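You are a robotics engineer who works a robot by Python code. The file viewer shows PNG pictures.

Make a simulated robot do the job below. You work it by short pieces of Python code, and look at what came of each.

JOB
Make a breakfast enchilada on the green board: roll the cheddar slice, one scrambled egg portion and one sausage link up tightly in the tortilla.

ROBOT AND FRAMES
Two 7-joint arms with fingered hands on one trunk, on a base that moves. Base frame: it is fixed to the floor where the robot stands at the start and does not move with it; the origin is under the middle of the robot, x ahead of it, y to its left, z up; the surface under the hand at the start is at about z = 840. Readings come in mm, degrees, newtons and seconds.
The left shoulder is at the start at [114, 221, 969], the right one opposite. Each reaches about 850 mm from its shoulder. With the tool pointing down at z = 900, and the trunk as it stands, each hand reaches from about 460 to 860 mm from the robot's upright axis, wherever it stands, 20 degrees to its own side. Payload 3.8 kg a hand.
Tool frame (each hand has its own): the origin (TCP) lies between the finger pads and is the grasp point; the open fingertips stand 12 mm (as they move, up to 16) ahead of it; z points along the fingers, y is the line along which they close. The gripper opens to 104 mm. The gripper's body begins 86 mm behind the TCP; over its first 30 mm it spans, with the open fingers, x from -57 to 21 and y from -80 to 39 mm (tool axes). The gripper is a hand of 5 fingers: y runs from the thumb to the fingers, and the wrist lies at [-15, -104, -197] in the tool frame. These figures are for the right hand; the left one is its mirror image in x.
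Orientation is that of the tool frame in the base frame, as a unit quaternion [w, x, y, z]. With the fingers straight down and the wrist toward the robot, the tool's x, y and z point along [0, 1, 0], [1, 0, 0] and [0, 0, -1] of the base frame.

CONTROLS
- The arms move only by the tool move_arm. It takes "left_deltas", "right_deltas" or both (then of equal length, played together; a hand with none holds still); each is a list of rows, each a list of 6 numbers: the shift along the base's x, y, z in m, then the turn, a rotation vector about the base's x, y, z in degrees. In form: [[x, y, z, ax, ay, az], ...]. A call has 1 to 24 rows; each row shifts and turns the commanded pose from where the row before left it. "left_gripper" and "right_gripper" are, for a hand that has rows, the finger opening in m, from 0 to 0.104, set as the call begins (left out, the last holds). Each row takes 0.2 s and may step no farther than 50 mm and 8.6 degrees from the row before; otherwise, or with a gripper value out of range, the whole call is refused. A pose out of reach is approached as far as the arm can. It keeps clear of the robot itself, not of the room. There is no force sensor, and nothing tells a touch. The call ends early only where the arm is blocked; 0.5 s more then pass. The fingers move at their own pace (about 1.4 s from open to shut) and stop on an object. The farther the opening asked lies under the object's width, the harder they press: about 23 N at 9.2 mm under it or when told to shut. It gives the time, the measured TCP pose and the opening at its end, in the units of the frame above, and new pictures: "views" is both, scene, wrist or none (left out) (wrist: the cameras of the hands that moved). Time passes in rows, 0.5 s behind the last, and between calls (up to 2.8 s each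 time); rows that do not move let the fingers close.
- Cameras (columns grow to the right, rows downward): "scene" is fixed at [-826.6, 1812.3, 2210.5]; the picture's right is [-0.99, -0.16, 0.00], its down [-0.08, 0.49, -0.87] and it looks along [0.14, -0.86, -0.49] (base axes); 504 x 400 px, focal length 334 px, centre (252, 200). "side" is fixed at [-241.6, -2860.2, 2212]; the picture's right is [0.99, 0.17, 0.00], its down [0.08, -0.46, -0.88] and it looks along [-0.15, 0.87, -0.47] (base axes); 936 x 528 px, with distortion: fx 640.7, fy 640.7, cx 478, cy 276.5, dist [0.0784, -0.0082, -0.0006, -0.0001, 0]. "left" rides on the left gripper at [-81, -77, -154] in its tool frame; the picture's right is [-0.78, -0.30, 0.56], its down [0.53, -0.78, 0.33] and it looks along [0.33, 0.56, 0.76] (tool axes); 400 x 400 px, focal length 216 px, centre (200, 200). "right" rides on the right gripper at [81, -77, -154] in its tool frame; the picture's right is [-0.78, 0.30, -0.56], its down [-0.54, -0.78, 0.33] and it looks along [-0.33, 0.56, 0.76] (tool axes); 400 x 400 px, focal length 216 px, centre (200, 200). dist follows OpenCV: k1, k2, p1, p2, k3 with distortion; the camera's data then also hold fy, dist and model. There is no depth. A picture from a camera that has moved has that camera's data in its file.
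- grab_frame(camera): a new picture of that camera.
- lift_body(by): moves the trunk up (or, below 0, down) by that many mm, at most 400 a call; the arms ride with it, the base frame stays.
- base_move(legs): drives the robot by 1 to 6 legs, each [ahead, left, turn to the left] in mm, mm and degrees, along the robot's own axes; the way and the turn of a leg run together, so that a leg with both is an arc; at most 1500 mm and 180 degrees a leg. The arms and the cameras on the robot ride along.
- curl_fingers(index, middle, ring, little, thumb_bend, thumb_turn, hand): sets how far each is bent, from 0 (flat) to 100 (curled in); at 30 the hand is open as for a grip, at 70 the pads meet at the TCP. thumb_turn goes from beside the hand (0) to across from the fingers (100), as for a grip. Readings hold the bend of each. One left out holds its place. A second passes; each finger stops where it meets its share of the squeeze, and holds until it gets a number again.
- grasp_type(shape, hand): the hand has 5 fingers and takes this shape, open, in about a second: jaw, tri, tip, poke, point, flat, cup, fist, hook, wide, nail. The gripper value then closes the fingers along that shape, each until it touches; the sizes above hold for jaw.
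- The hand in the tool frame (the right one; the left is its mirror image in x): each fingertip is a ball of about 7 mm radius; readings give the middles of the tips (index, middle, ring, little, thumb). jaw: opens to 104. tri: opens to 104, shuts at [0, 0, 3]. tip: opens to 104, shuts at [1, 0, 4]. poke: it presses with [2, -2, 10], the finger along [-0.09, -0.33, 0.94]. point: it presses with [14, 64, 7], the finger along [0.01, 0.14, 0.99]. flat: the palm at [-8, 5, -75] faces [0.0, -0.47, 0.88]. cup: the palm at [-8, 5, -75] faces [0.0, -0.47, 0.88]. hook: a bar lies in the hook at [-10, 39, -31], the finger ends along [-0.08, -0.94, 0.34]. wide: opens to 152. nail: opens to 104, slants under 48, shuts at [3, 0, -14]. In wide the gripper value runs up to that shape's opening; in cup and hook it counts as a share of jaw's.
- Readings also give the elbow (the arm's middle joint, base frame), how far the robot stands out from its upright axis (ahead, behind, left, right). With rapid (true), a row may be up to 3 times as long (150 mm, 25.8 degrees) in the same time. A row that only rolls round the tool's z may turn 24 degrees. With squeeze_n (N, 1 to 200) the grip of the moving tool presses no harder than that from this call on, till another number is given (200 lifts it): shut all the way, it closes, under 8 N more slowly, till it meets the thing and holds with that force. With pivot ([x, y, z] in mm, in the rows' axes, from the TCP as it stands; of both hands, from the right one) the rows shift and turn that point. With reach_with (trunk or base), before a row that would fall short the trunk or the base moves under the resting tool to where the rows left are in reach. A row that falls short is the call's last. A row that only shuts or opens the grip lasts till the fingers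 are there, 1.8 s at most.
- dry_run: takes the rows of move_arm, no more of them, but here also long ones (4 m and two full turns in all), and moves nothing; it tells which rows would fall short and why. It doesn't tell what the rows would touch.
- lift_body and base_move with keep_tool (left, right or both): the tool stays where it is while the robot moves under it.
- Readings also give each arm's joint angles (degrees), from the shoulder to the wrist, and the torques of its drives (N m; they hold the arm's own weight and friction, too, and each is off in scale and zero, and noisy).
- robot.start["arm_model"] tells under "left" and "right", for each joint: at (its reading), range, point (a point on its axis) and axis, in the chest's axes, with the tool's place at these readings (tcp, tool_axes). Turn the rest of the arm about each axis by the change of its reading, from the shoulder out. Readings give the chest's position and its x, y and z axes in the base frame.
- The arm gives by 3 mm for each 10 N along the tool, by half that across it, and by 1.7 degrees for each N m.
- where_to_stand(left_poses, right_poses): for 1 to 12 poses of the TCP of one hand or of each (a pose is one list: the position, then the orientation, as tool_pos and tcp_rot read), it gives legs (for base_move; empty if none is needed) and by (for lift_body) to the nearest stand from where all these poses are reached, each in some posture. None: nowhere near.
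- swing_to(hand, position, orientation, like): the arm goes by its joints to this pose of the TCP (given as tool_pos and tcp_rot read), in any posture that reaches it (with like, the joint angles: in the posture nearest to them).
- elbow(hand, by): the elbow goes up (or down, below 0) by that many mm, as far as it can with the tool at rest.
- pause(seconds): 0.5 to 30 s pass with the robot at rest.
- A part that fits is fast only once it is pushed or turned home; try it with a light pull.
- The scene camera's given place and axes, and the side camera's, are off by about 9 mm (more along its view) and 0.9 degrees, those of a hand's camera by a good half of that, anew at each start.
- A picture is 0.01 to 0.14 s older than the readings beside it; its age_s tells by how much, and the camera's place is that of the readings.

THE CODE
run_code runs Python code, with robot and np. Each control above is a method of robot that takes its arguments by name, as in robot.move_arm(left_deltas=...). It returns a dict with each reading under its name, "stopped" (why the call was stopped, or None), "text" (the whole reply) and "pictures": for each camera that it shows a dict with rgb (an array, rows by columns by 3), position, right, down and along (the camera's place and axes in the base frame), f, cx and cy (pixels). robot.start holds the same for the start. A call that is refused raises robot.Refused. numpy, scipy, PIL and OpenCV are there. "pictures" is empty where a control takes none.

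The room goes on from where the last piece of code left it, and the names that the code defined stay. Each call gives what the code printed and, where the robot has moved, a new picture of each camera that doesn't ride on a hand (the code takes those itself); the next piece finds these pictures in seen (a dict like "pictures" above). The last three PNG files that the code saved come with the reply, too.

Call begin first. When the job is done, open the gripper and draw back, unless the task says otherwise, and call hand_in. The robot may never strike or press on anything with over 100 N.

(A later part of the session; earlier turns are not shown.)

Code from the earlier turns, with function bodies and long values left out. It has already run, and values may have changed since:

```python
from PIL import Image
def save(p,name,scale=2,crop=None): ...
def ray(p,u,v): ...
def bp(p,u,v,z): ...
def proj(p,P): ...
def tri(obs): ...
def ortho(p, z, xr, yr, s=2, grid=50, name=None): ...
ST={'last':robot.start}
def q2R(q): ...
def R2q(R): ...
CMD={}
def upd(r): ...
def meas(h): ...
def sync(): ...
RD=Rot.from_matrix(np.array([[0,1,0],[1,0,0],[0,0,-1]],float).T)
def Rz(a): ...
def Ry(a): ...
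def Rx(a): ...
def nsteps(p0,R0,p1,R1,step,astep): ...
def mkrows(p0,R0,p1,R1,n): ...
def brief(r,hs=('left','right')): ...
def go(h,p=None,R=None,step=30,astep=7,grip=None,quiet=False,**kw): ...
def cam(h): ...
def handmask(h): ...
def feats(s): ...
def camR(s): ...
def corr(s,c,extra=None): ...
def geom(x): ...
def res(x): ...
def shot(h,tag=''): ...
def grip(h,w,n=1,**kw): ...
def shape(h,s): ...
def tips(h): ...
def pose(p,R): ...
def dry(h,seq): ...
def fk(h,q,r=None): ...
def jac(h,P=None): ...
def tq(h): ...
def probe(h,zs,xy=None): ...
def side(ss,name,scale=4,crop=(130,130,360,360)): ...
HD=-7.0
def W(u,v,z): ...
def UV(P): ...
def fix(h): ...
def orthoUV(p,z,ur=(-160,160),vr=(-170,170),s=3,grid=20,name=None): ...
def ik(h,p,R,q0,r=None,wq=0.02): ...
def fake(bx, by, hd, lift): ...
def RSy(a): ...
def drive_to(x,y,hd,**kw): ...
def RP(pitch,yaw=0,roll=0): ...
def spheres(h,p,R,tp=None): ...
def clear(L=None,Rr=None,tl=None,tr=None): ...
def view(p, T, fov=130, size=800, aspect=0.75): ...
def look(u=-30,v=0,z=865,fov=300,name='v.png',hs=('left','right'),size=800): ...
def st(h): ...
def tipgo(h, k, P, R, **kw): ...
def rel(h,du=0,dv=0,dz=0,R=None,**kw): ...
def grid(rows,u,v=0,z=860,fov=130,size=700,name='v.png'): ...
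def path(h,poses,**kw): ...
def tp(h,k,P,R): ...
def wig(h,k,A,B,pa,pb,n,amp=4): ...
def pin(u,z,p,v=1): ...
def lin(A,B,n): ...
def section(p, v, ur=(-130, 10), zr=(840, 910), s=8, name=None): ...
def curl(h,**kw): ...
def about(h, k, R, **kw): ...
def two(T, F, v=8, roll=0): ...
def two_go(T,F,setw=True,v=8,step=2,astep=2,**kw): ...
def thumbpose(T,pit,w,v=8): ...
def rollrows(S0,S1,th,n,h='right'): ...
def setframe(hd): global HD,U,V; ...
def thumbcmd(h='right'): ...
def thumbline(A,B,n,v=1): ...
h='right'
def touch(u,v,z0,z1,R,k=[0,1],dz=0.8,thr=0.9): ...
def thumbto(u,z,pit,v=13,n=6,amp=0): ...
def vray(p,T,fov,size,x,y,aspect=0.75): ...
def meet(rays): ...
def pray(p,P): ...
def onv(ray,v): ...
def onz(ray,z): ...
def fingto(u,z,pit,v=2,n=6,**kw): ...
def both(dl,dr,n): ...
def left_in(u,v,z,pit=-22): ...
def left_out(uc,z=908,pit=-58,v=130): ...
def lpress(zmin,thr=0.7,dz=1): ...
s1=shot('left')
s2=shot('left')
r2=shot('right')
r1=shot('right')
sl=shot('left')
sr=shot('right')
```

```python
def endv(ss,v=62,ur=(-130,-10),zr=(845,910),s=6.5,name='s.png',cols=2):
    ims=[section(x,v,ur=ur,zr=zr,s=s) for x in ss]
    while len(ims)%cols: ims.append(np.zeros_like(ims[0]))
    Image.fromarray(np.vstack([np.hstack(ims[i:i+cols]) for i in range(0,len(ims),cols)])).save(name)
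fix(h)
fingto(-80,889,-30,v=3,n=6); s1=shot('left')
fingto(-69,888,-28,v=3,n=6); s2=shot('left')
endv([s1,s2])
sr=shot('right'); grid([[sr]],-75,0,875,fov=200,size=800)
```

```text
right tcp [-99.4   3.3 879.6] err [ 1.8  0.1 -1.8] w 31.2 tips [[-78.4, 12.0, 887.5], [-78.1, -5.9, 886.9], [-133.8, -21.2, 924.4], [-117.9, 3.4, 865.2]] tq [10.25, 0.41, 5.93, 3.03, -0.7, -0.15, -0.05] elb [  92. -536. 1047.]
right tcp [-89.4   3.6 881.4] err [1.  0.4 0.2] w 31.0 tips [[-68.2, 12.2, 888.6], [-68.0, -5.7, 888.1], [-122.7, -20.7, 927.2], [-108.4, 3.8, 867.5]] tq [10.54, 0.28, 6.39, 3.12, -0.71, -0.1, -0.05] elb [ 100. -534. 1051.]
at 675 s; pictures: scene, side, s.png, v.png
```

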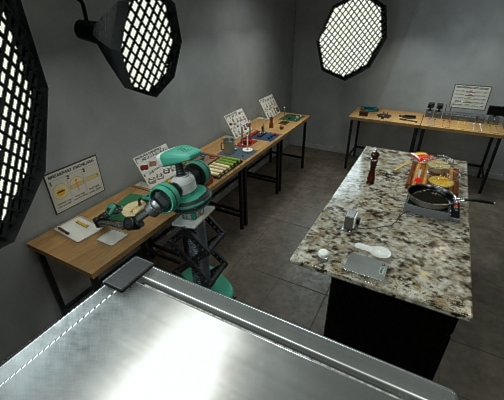

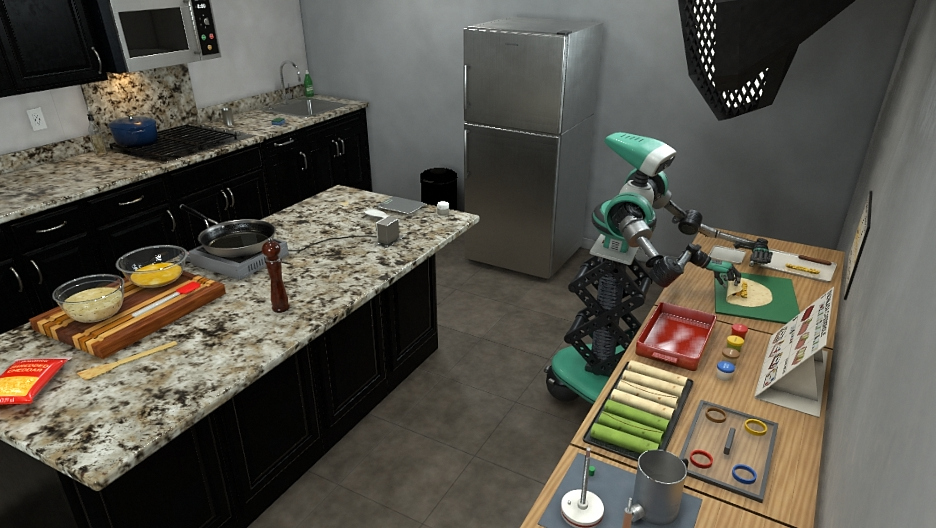

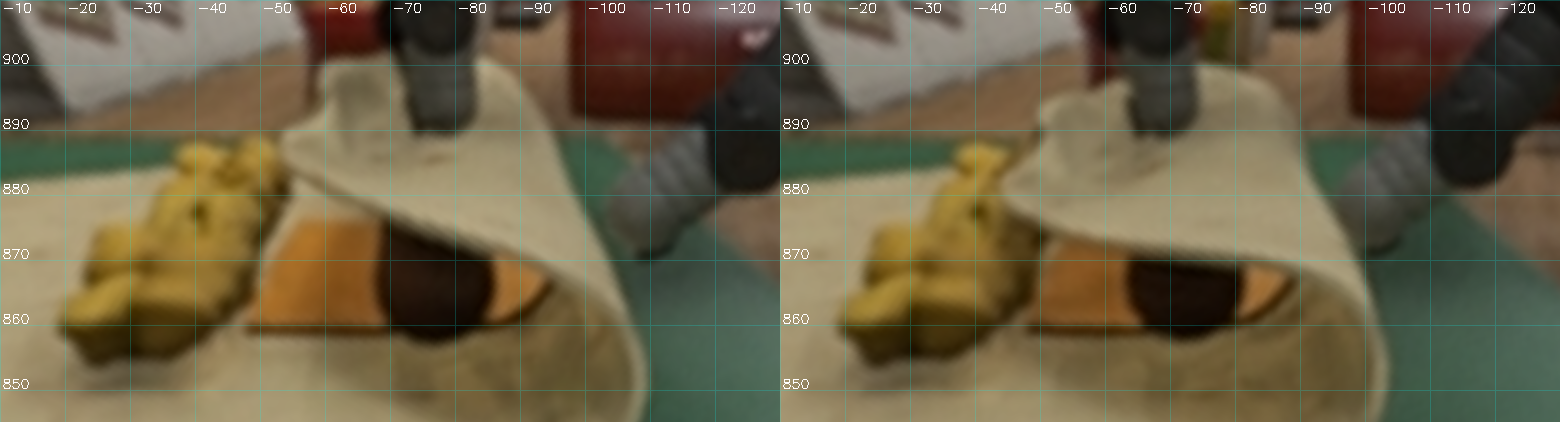

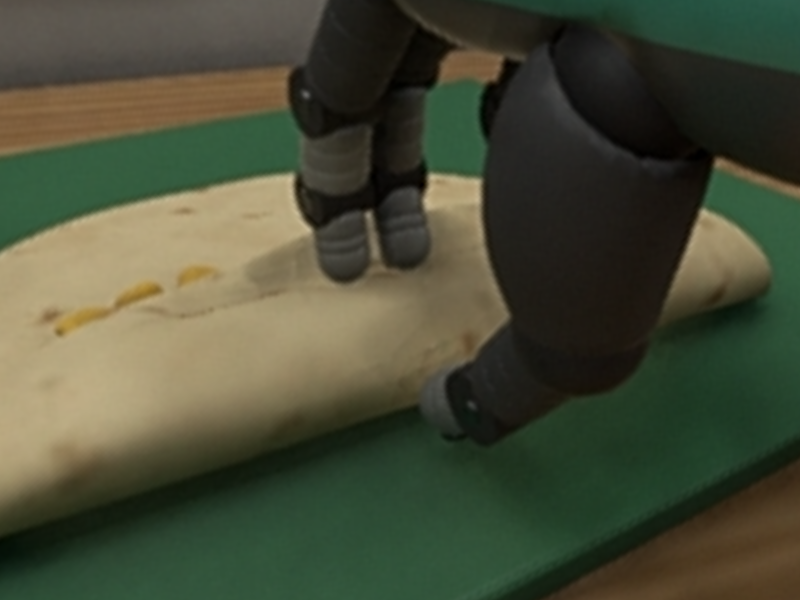

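```python
fix(h)
two_go((-112,873),(-59,886.5),v=3,step=1.5,astep=2); s1=shot('left')
two_go((-104,872),(-51,883),setw=False,v=3,step=1.5,astep=2); s2=shot('left')
endv([s1,s2])
sr=shot('right'); grid([[sr]],-65,0,875,fov=200,size=800)
```

```text
right tcp [-86.1   2.9 883. ] err [ 0.3 -0.1 -0. ] w 41.1 tips [[-60.1, 11.5, 886.2], [-59.3, -5.1, 886.2], [-107.9, -21.7, 935.1], [-112.9, 2.3, 872.3]] tq [12.11, -0.17, 7.33, 2.84, -0.92, 0.0, -0.03] elb [ 113. -535. 1067.]
right tcp [-77.7   2.3 878.7] err [ 0.6 -0.7 -2.1] w 41.1 tips [[-51.6, 10.9, 880.9], [-50.7, -5.7, 880.8], [-97.3, -22.5, 931.5], [-104.8, 1.8, 869.1]] tq [12.57, 0.82, 7.71, 3.0, -0.88, -0.05, -0.05] elb [ 115. -531. 1071.]
at 679 s; pictures: scene, side, s.png, v.png
```

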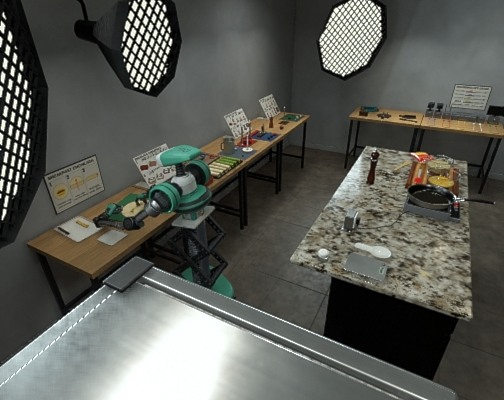

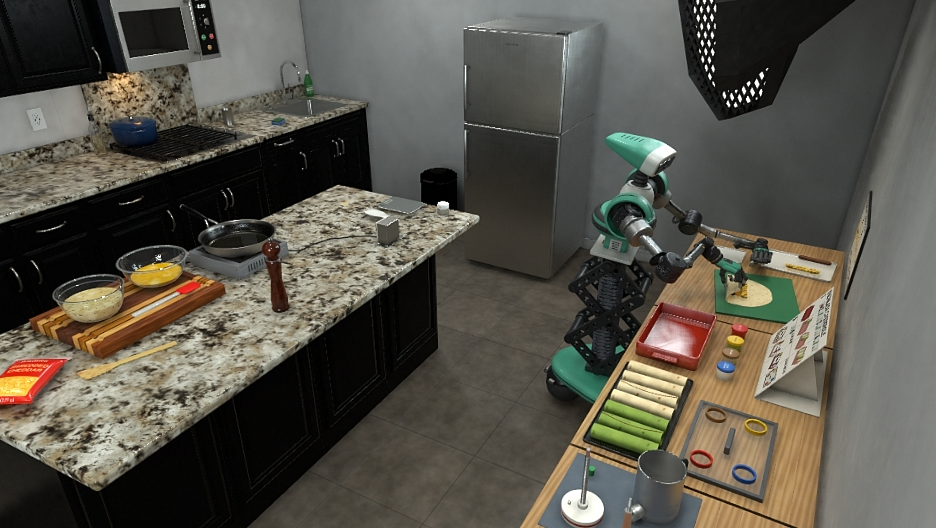

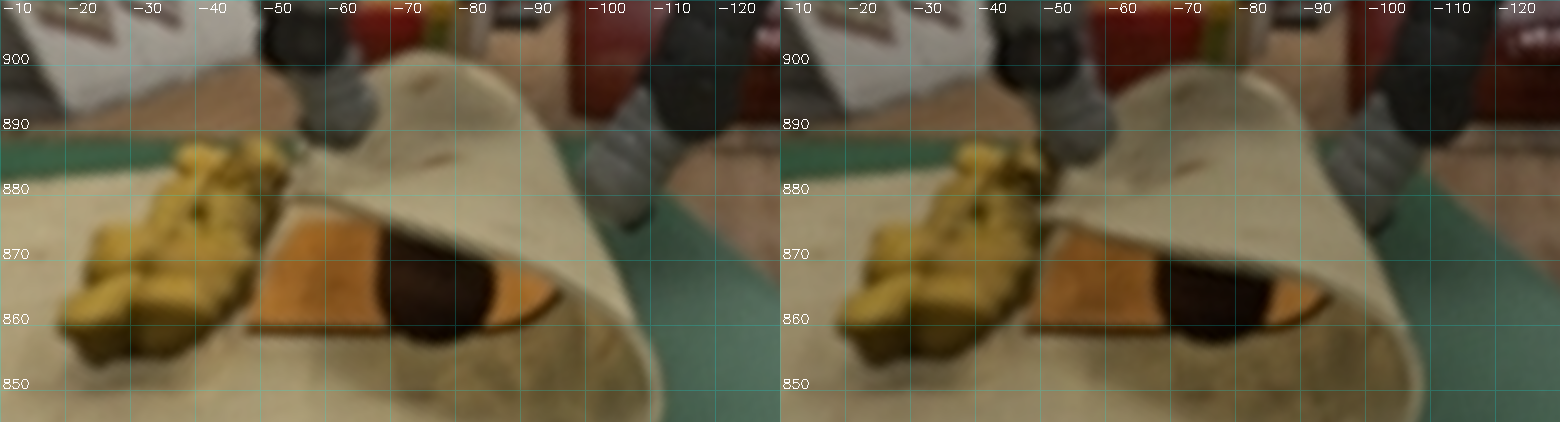

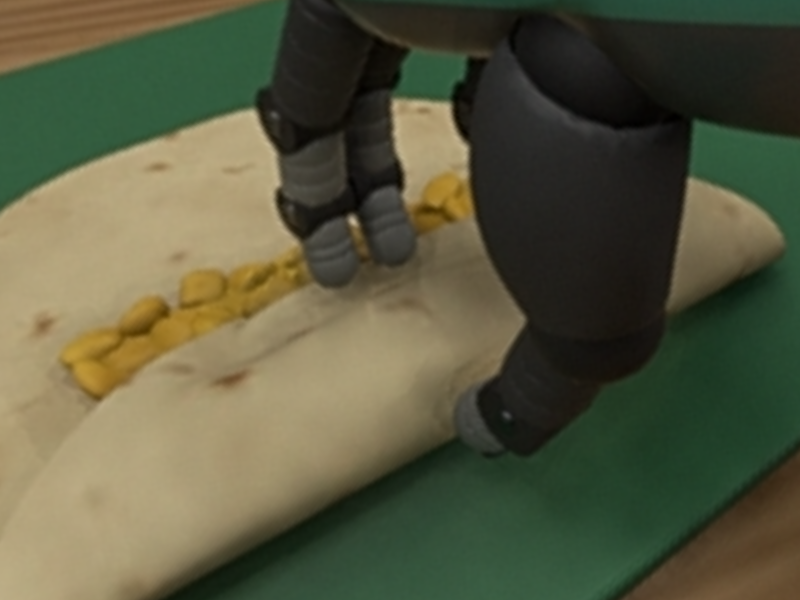

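```python
left_in(-77,42,898)
tipgo('left',0,W(-77,41,891),RP(-22,-90),step=2,quiet=True); st('left')
lpress(884.5,thr=0.8)
s2=shot('left'); r2=shot('right')
grid([[s2,r2]],-72,10,880,fov=140,size=800)
```

```text
left tcp [-63.1  98.  877.4] err [-0.6 -2.8  1.9] w 96.0 tips [[-77.9, 39.1, 899.5], [-53.0, 126.8, 927.9], [-38.5, 130.2, 932.2], [-81.0, 78.5, 914.0]] tq [12.97, 1.21, 6.09, 4.21, 0.85, 0.39, 0.17] elb [252. 208. 992.]
(20, 0, 1, 888, 861)
left tcp [-62.1 101.1 867.3] err [ 0.4  1.3 -1.2] w 96.0 tips [[-76.5, 42.3, 889.8], [-52.1, 130.3, 917.6], [-37.6, 133.8, 921.9], [-79.9, 81.8, 904.0]] tq [13.05, 0.69, 6.09, 4.11, 0.99, 0.23, 0.11] elb [252. 207. 990.]
[([-76.5, 43.6, 889.8], 0.3, -0.2), ([-78.3, 42.4, 887.2], 0.32, -1.8), ([-78.1, 42.4, 886.8], 0.21, -1.2), ([-76.6, 43.0, 885.9], 0.44, -1.1), ([-78.6, 42.1, 884.6], 0.77, -1.5), ([-77.6, 42.1, 885.2], 1.11, -0.3)]
at 691 s; pictures: scene, side, v.png
```

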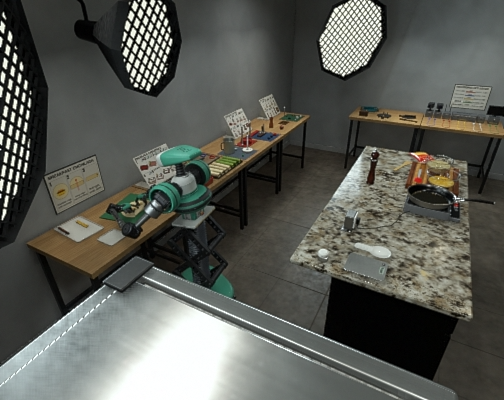

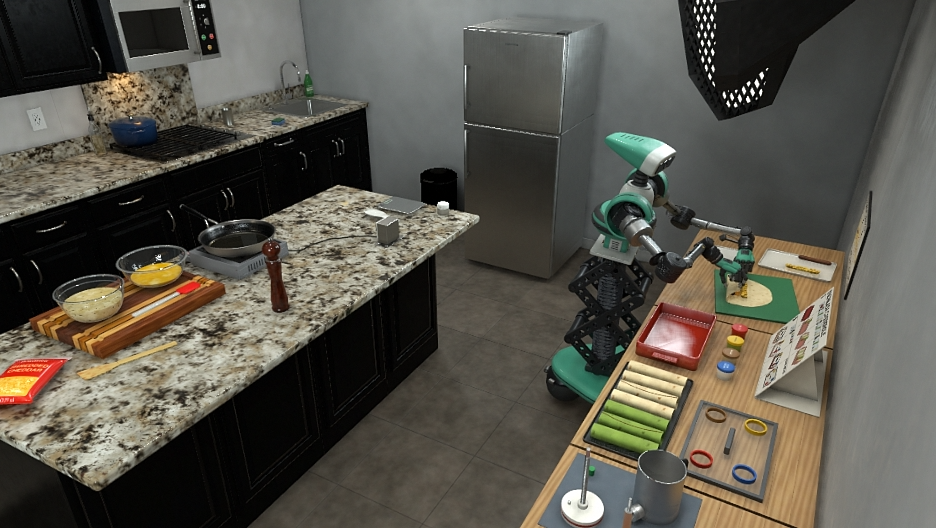

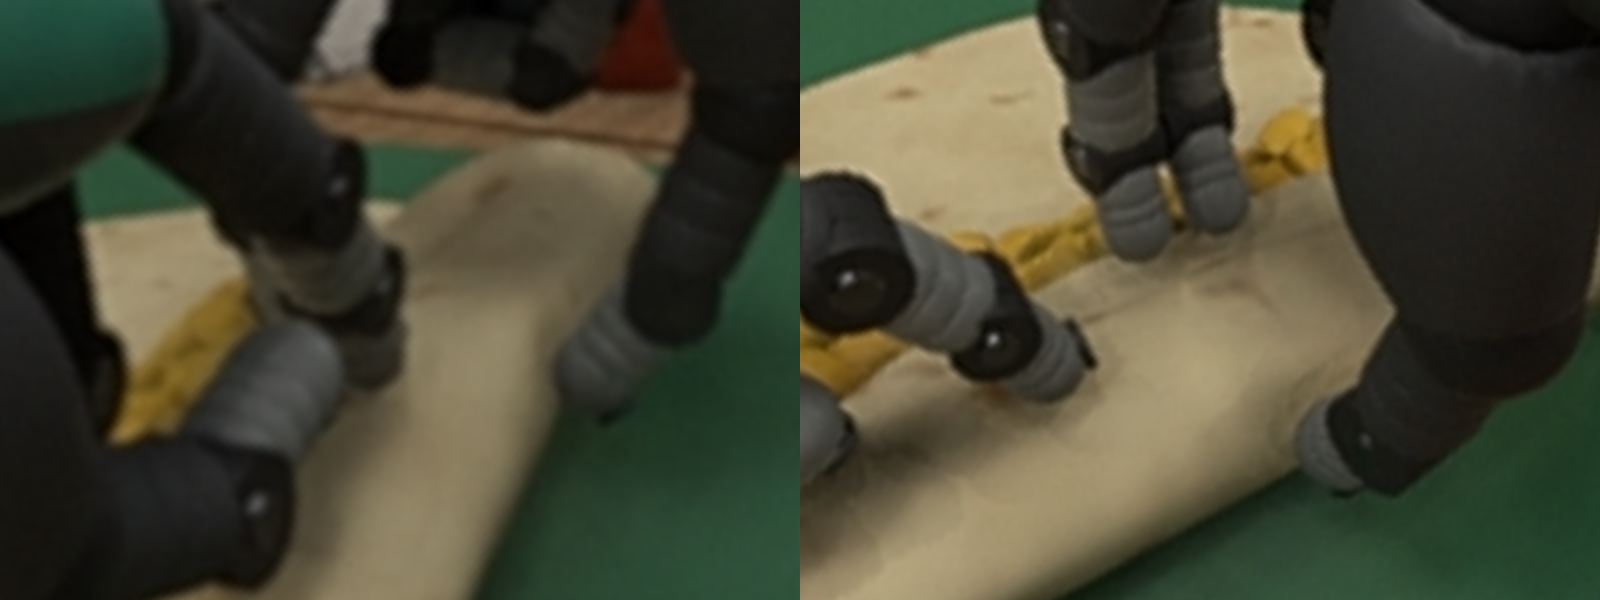

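```python
T=W(-72,10,880)
print('mark',meet([vray(s2,T,140,800,435,293),vray(r2,T,140,800,1237-800,287)]))
fix(h)
fingto(-53,893,-13,v=3,n=5)
fingto(-71,893,-15,v=3,n=6)
s1=shot('left'); r1=shot('right')
def rpress(k,zmin,thr=0.7,dz=0.8,du=0):
    q0=np.array(ST['last']['right_joint torques']); out=[]
    t=np.array(ST['last']['right_fingertips'])[k]; t=t.mean(0) if t.ndim>1 else t
    while (CMD[h][0]+CMD[h][1].apply(t))[2]>zmin:
        rel(h,du=du,dz=-dz,step=2,quiet=True); q=np.array(ST['last']['right_joint torques'])
        d=(q0[0]-q[0]+q0[2]-q[2])/2; P=UV(tips(h))[k]; P=P.mean(0) if P.ndim>1 else P
        out.append((np.round(P[[0,2]],1).tolist(),round(float(d),2),round(float(meas(h)[0][2]-CMD[h][0][2]),1)))
        if d>thr: break
    print(out)
fingto(-71,888,-15,v=3,n=3)
rpress([0,1],882.5,thr=0.7)
s2=shot('left'); r2=shot('right')
grid([[s1,r1],[s2,r2]],-72,5,880,fov=130,size=700)
```

```text
mark (array([-75.3,   3.8, 880.7]), [1.6, 1.6])
right tcp [-80.8   1.7 890.5] err [-1.3 -0.9 -0.3] w 41.4 tips [[-54.8, 10.5, 892.6], [-53.8, -6.1, 892.6], [-100.3, -22.9, 943.5], [-107.6, 2.1, 881.3]] tq [12.61, 0.0, 7.6, 2.64, -0.87, 0.09, -0.01] elb [ 118. -533. 1078.]
right tcp [-98.4   2.6 890.4] err [-1.  -0.   0.5] w 41.4 tips [[-72.4, 11.4, 893.4], [-71.5, -5.2, 893.5], [-119.8, -21.7, 942.8], [-124.9, 2.9, 880.2]] tq [11.98, 0.3, 7.24, 2.77, -0.85, 0.08, 0.01] elb [ 113. -536. 1070.]
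right tcp [-97.2   2.3 885.8] err [ 0.2 -0.3  0.9] w 41.4 tips [[-71.3, 11.1, 888.8], [-70.3, -5.5, 888.9], [-118.6, -22.0, 938.2], [-123.7, 2.7, 875.6]] tq [11.52, 0.4, 7.29, 2.93, -0.97, 0.08, 0.02] elb [ 113. -536. 1067.]
[([-71.4, 887.0], 0.19, -0.2), ([-72.1, 886.2], 0.62, -0.1), ([-72.7, 886.3], 1.07, 0.5)]
at 698 s; pictures: scene, side, v.png
```

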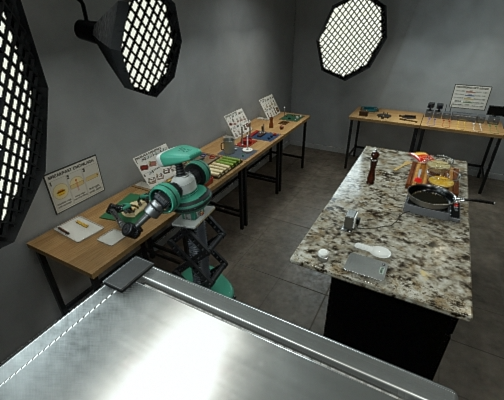

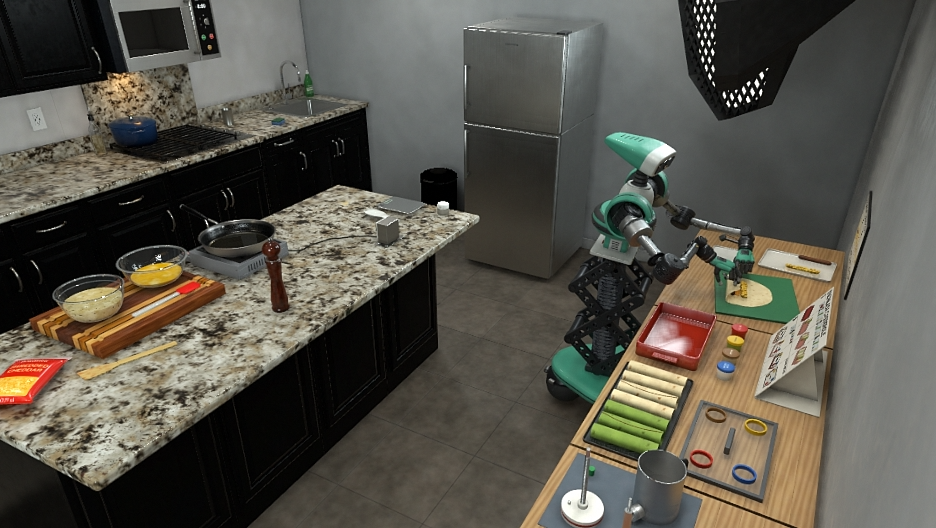

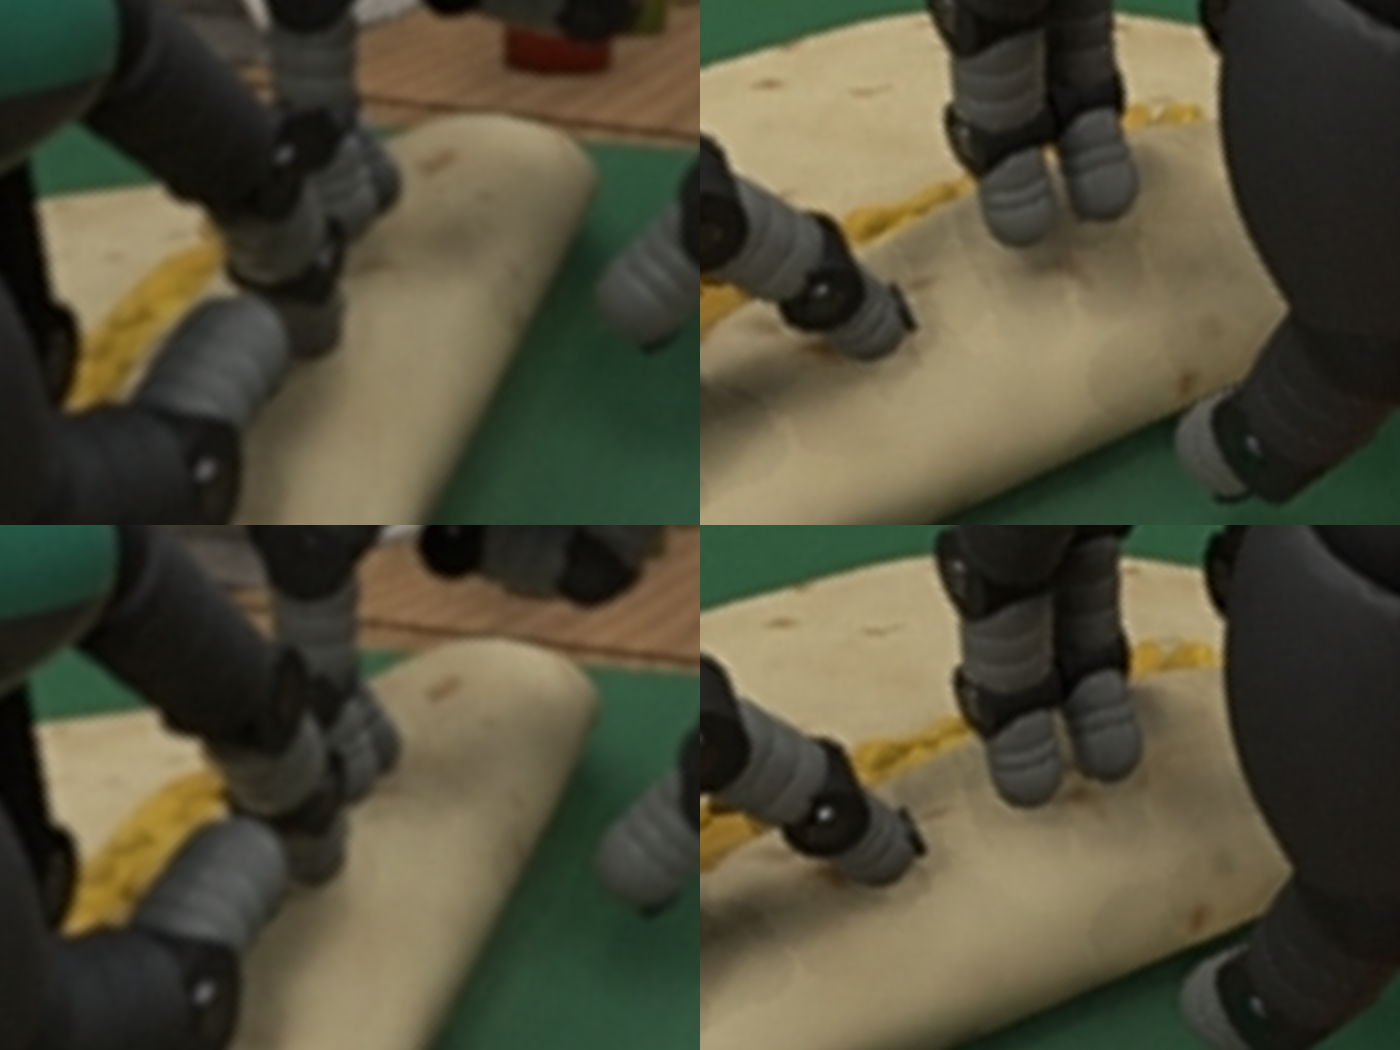

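```python
rel(h,dz=-0.6,step=1,quiet=True); st(h)
left_out(-68)
s0=shot('left')
def fcmd():
    t=np.array(ST['last'][h+'_fingertips'])[[0,1]].mean(0); return UV(CMD[h][0]+CMD[h][1].apply(t))
print(fcmd())
F0=fcmd(); 
def frel(du,dz,n=5): rel(h,du=du,dz=dz,step=np.hypot(du,dz)/n+1e-3,quiet=True); st(h)
frel(7.5,-0.9); s1=shot('left')
frel(7.0,-1.8); s2=shot('left')
endv([s0,s1,s2],ur=(-120,-10))
```

```text
right tcp [-98.2   3.3 883.5] err [-0.8  0.7  1.6] w 41.8 tips [[-72.3, 12.2, 886.6], [-71.0, -6.0, 887.2], [-119.8, -20.9, 935.8], [-124.7, 3.6, 873.2]] tq [10.41, 0.58, 5.76, 2.77, -0.39, -0.22, 0.01] elb [ 110. -534. 1067.]
left tcp [ 14.9 130.1 907.3] err [-1.1  0.1 -0.7] w 0.2 tips [[10.2, 183.3, 932.8], [23.9, 183.4, 931.9], [40.5, 187.3, 932.6], [-4.1, 137.4, 933.6]] tq [15.65, 0.98, 2.73, 5.3, 1.11, -0.23, 0.2] elb [ 284.  128. 1004.]
(117, 32, 4, 874, 861)
[-69.15179998   2.9        885.44345989]
right tcp [-89.9   3.3 880.9] err [ 0.1  0.7 -0.1] w 41.7 tips [[-61.8, 11.8, 884.5], [-61.4, -5.0, 883.8], [-111.5, -21.0, 933.2], [-116.0, 3.9, 870.9]] tq [9.83, 0.73, 5.27, 2.42, -0.1, -0.22, -0.05] elb [ 111. -534. 1066.]
right tcp [-83.    4.  879.3] err [-0.1  1.4  0.1] w 40.5 tips [[-56.0, 12.3, 882.4], [-56.4, -5.0, 882.8], [-104.6, -20.2, 931.6], [-109.1, 4.7, 869.4]] tq [9.71, 0.29, 5.64, 2.74, -0.25, -0.09, -0.04] elb [ 114. -533. 1066.]
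at 710 s; pictures: scene, side, s.png
```

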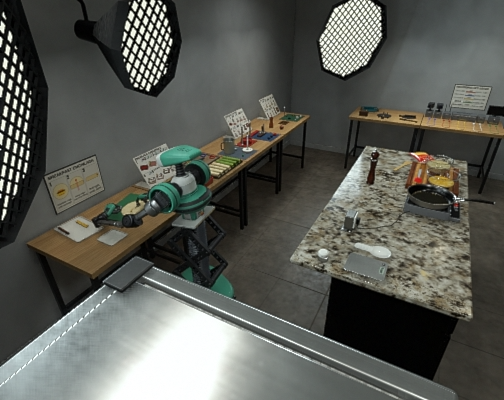

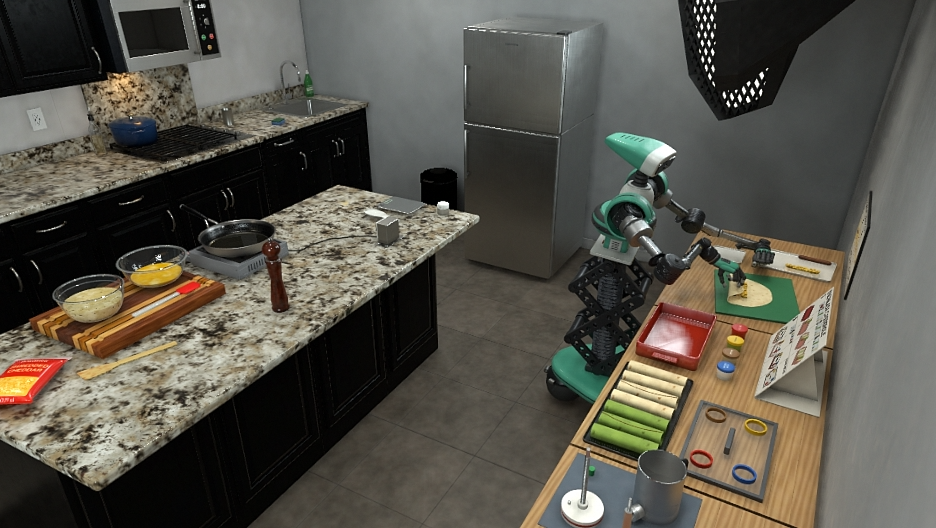

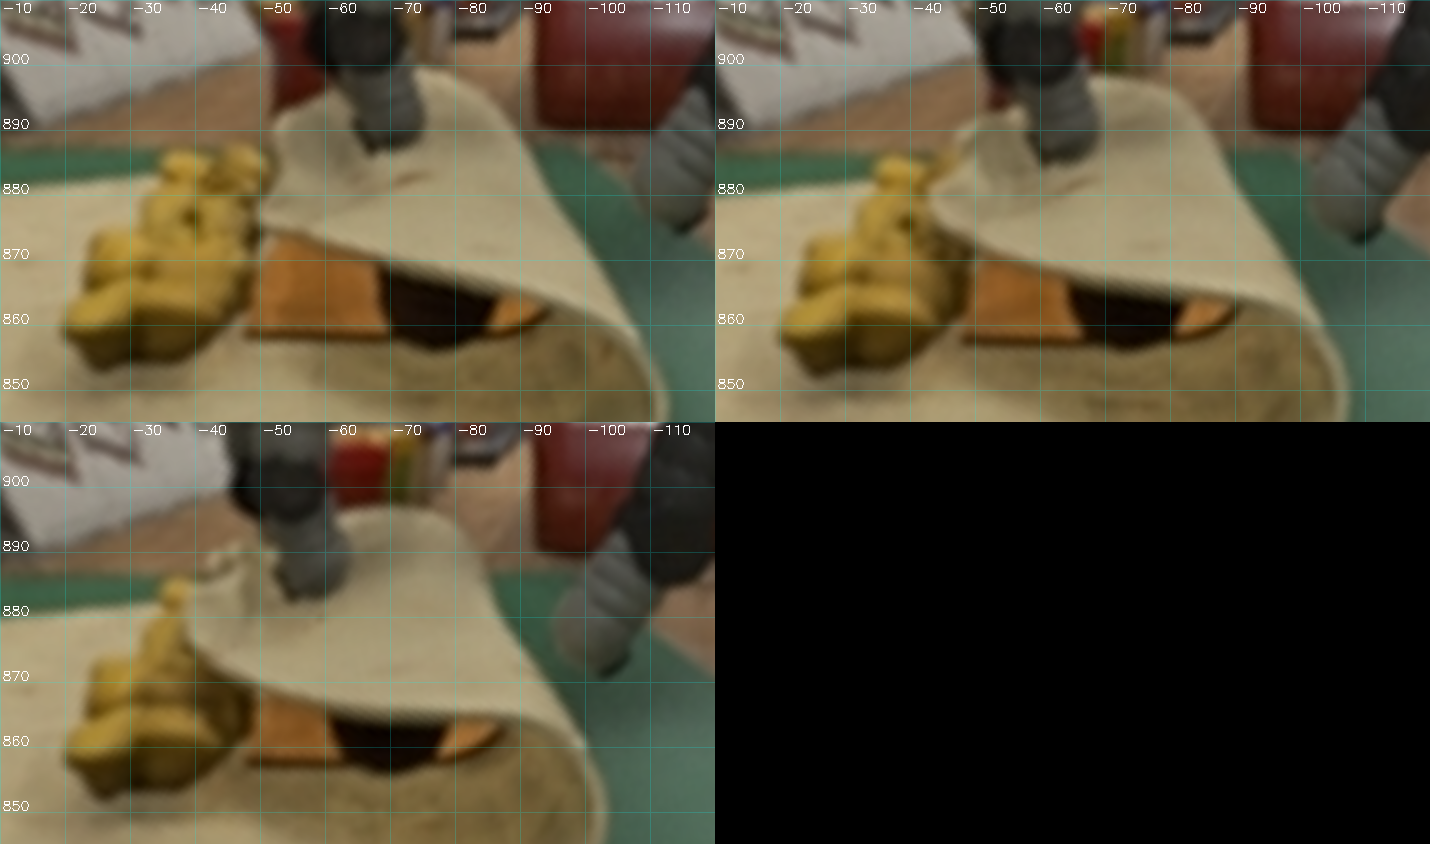

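```python
frel(3.5,-1.3,n=3); print(ST['last']['right_bend'],ST['last']['right_fingertips'])
s0=shot('left')
curl(h,thumb_bend=60); upd(robot.pause(seconds=0.6)); st(h); print(ST['last']['right_bend'],ST['last']['right_fingertips'])
s1=shot('left')
endv([s0,s1],v=3,ur=(-120,-10),zr=(840,905))
sr=shot('right'); grid([[sr]],-65,0,875,fov=200,size=800)
```

```text
right tcp [-79.9   3.3 879.5] err [-0.5  0.7  1.6] w 40.5 tips [[-52.9, 11.6, 882.5], [-53.3, -5.7, 882.9], [-101.4, -21.0, 931.8], [-106.0, 4.0, 869.6]] tq [11.32, -0.06, 6.76, 2.98, -0.64, 0.06, 0.01] elb [ 117. -534. 1070.]
[55.0, 55.0, 95.0, 96.0, 54.0, 100.0] [[8.2, 26.9, 4.0], [-9.1, 26.5, 3.6], [-24.5, -7.4, -56.0], [-36.6, -8.6, -62.1], [0.8, -27.8, 2.8]]
right tcp [-79.9   3.2 879.6] err [-0.4  0.6  1.7] w 33.7 tips [[-52.9, 11.5, 882.6], [-52.6, -4.8, 881.7], [-101.4, -21.0, 932.0], [-99.5, 3.9, 871.3]] tq [11.25, 0.17, 6.44, 2.84, -0.54, 0.12, -0.02] elb [ 117. -534. 1070.]
[55.0, 54.0, 95.0, 96.0, 59.0, 100.0] [[8.2, 26.9, 4.0], [-8.1, 26.9, 5.0], [-24.5, -7.4, -56.0], [-36.6, -8.6, -62.1], [0.8, -21.1, 3.0]]
at 712 s; pictures: scene, side, s.png, v.png
```

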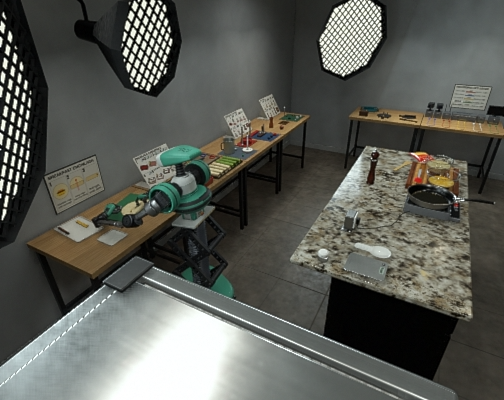

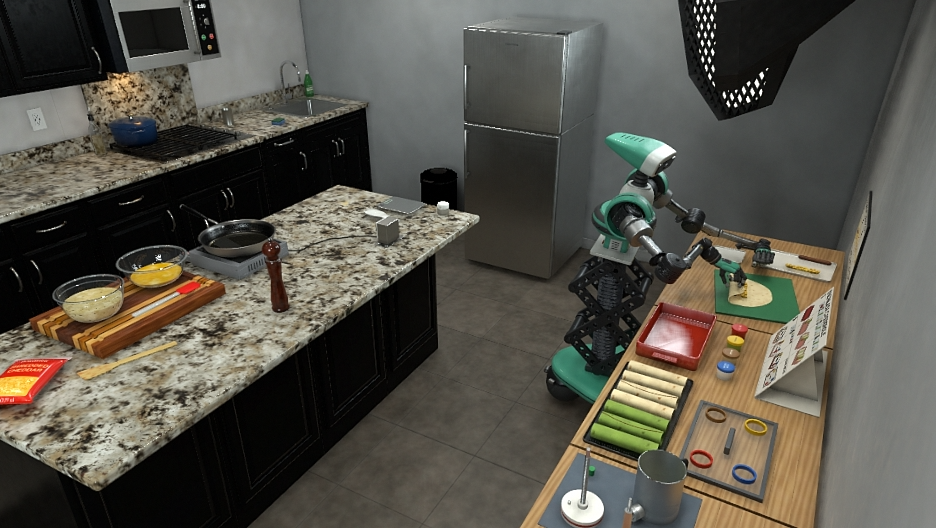

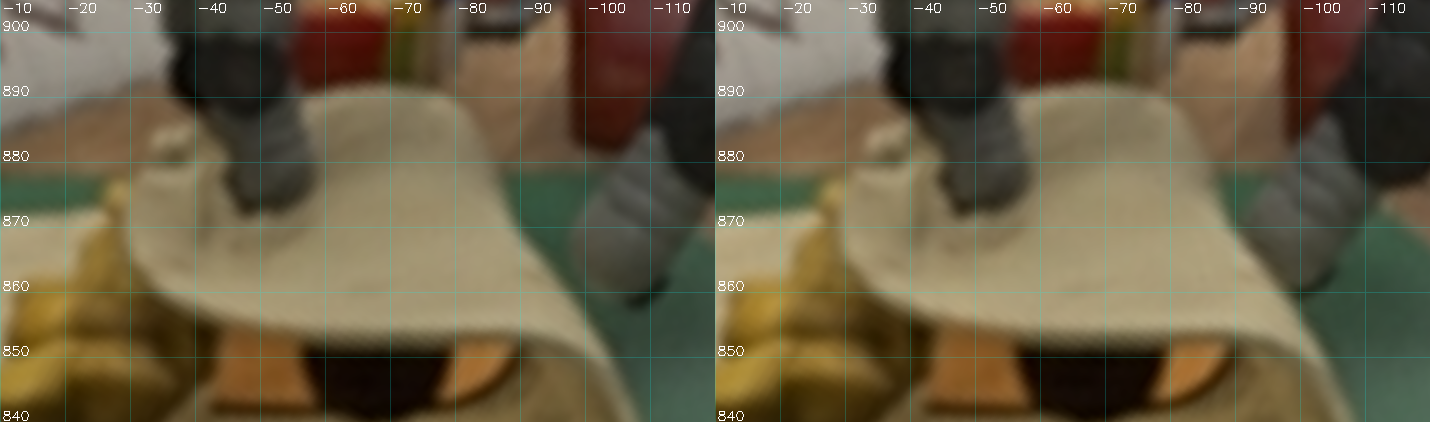

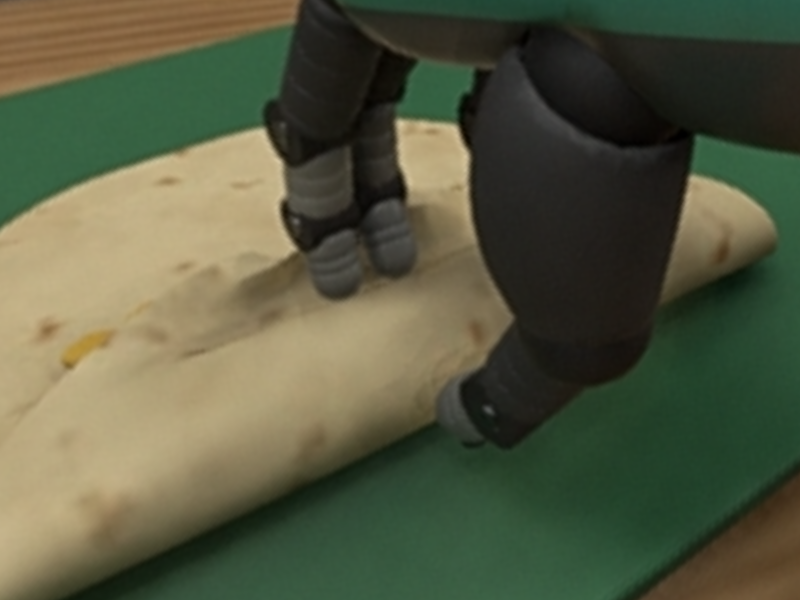

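```python
about(h,[0,1],RP(-27),astep=2); st(h)
s0=shot('left')
grip(h,0,1,squeeze_n=4); grip(h,0,4); st(h); print(ST['last']['right_bend'],ST['last']['right_fingertips'])
s1=shot('left')
endv([s0,s1],v=3,ur=(-120,-10),zr=(830,905))
sr=shot('right'); grid([[sr]],-65,0,875,fov=200,size=800)
```

```text
right tcp [-79.1   3.3 872.6] err [-0.8  0.7  0.3] w 33.2 tips [[-53.3, 11.6, 881.2], [-51.1, -4.5, 880.9], [-111.0, -21.4, 919.1], [-95.3, 3.5, 860.0]] tq [9.27, 0.72, 4.96, 3.18, -0.29, 0.11, 0.0] elb [ 103. -534. 1050.]
right tcp [-79.8   4.3 872.3] err [-1.5  1.7  0. ] w 20.2 tips [[-52.1, 13.1, 881.4], [-51.4, -4.9, 881.5], [-111.8, -20.9, 920.1], [-86.0, 4.2, 864.8]] tq [10.04, 0.44, 6.21, 2.79, -0.71, -0.07, -0.02] elb [ 103. -534. 1050.]
[53.0, 53.0, 96.0, 97.0, 72.0, 100.0] [[8.7, 28.8, 4.4], [-9.3, 29.4, 4.6], [-25.0, -7.1, -57.2], [-35.8, -7.6, -64.3], [0.0, -9.0, 3.9]]
at 716 s; pictures: scene, side, s.png, v.png
```

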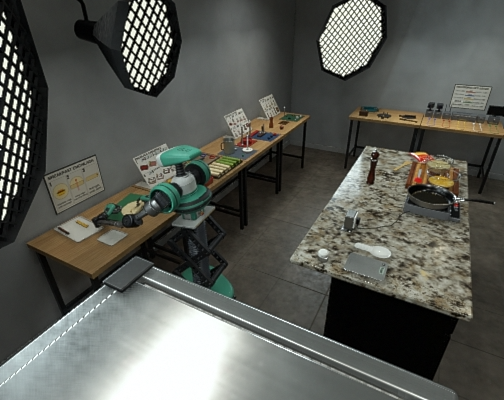

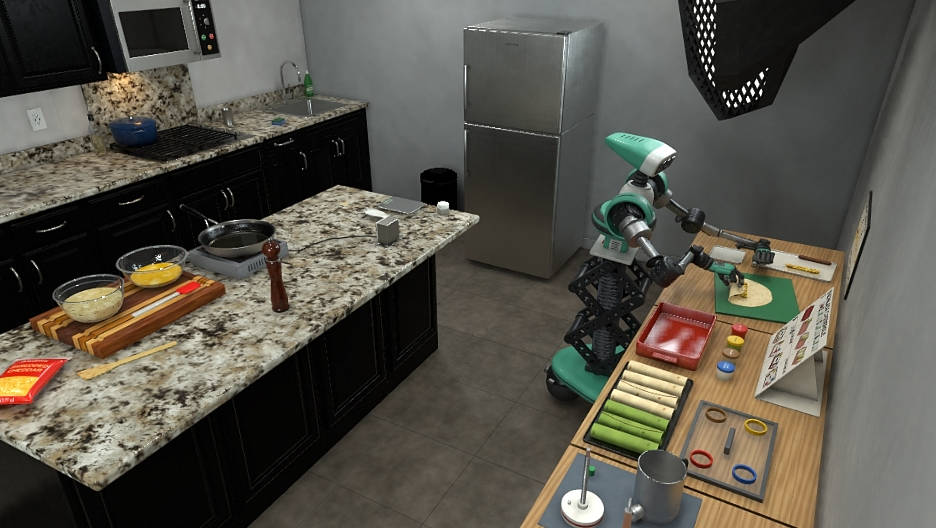

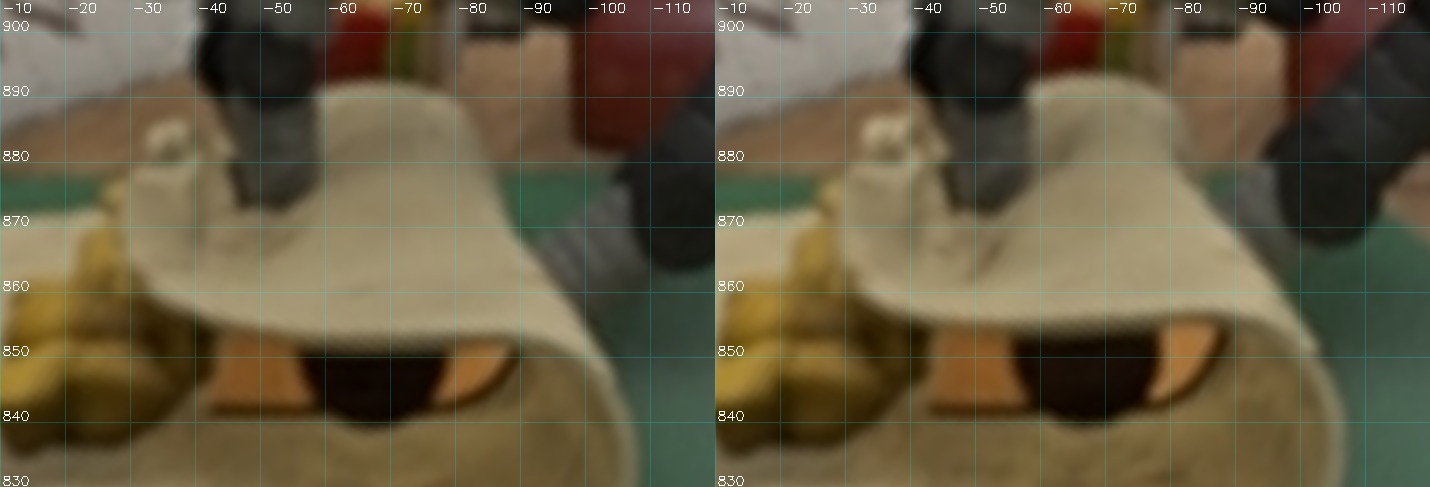

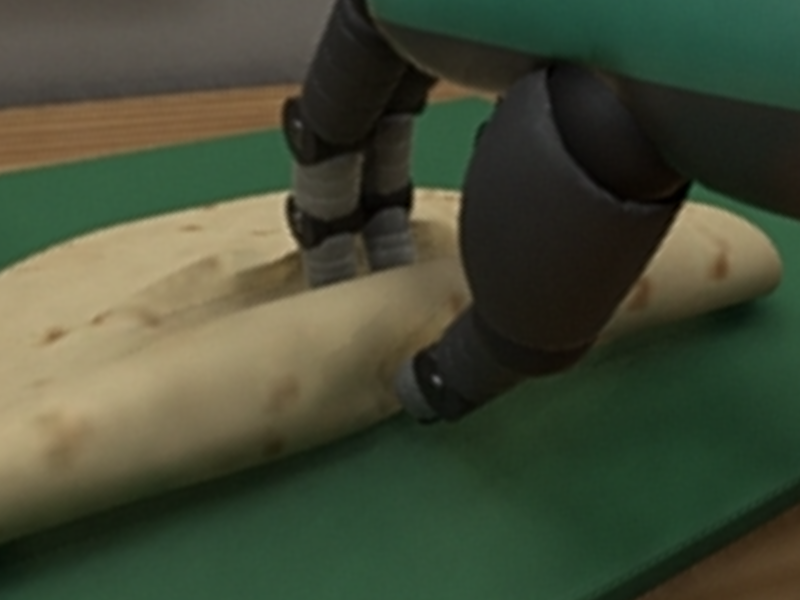

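```python
p0,R0=meas(h)
Sloc=R0.inv().apply(W(-67,4,866.5)-p0); print(Sloc)
def pitch_of(R): return np.degrees((Rz(-HD)*R*RD.inv()).as_rotvec()[1])
def Spos(cmd=False):
    p,R=CMD[h] if cmd else meas(h); return np.round(np.r_[UV(p+R.apply(Sloc)),pitch_of(R)],1)
def Sto(u,z,pit,v=4,n=None):
    p0,R0=CMD[h]; A=np.r_[UV(p0+R0.apply(Sloc)),pitch_of(R0)]; B=np.array([u,v,z,pit])
    n=n or int(max(2,np.ceil(np.linalg.norm((B-A)[:3])/2),np.ceil(abs(B[3]-A[3])/2.5)))
    ps=[(W(*x[:3])-RP(x[3]).apply(Sloc),RP(x[3])) for x in lin(A,B,n)]
    path(h,ps); st(h); print('S',Spos())
Sto(-66,876,-25); s0=shot('left')
Sto(-58,888,-18); s1=shot('left')
endv([s0,s1],v=62,ur=(-110,10),zr=(845,915))
sr=shot('right'); grid([[sr]],-55,0,880,fov=220,size=800)
```

```text
[-0.32283143  8.77867254 10.94570062]
right tcp [-80.6   6.3 882.2] err [-2.  2. -0.] w 19.7 tips [[-53.8, 16.0, 890.0], [-52.8, -2.4, 890.6], [-111.9, -18.7, 936.0], [-87.1, 6.3, 874.9]] tq [11.57, -0.27, 7.11, 3.31, -1.08, 0.0, 0.03] elb [ 107. -532. 1056.]
S [-68.    6.  875.9 -24.7]
right tcp [-71.4   5.  895.3] err [-1.6  0.7 -0.4] w 19.6 tips [[-43.7, 14.5, 899.8], [-42.8, -3.9, 900.3], [-96.0, -20.0, 952.5], [-78.7, 4.9, 888.8]] tq [13.28, -0.09, 8.07, 2.65, -1.01, 0.15, -0.03] elb [ 122. -532. 1070.]
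S [-59.7   4.6 887.6 -17.8]
at 721 s; pictures: scene, side, s.png, v.png
```

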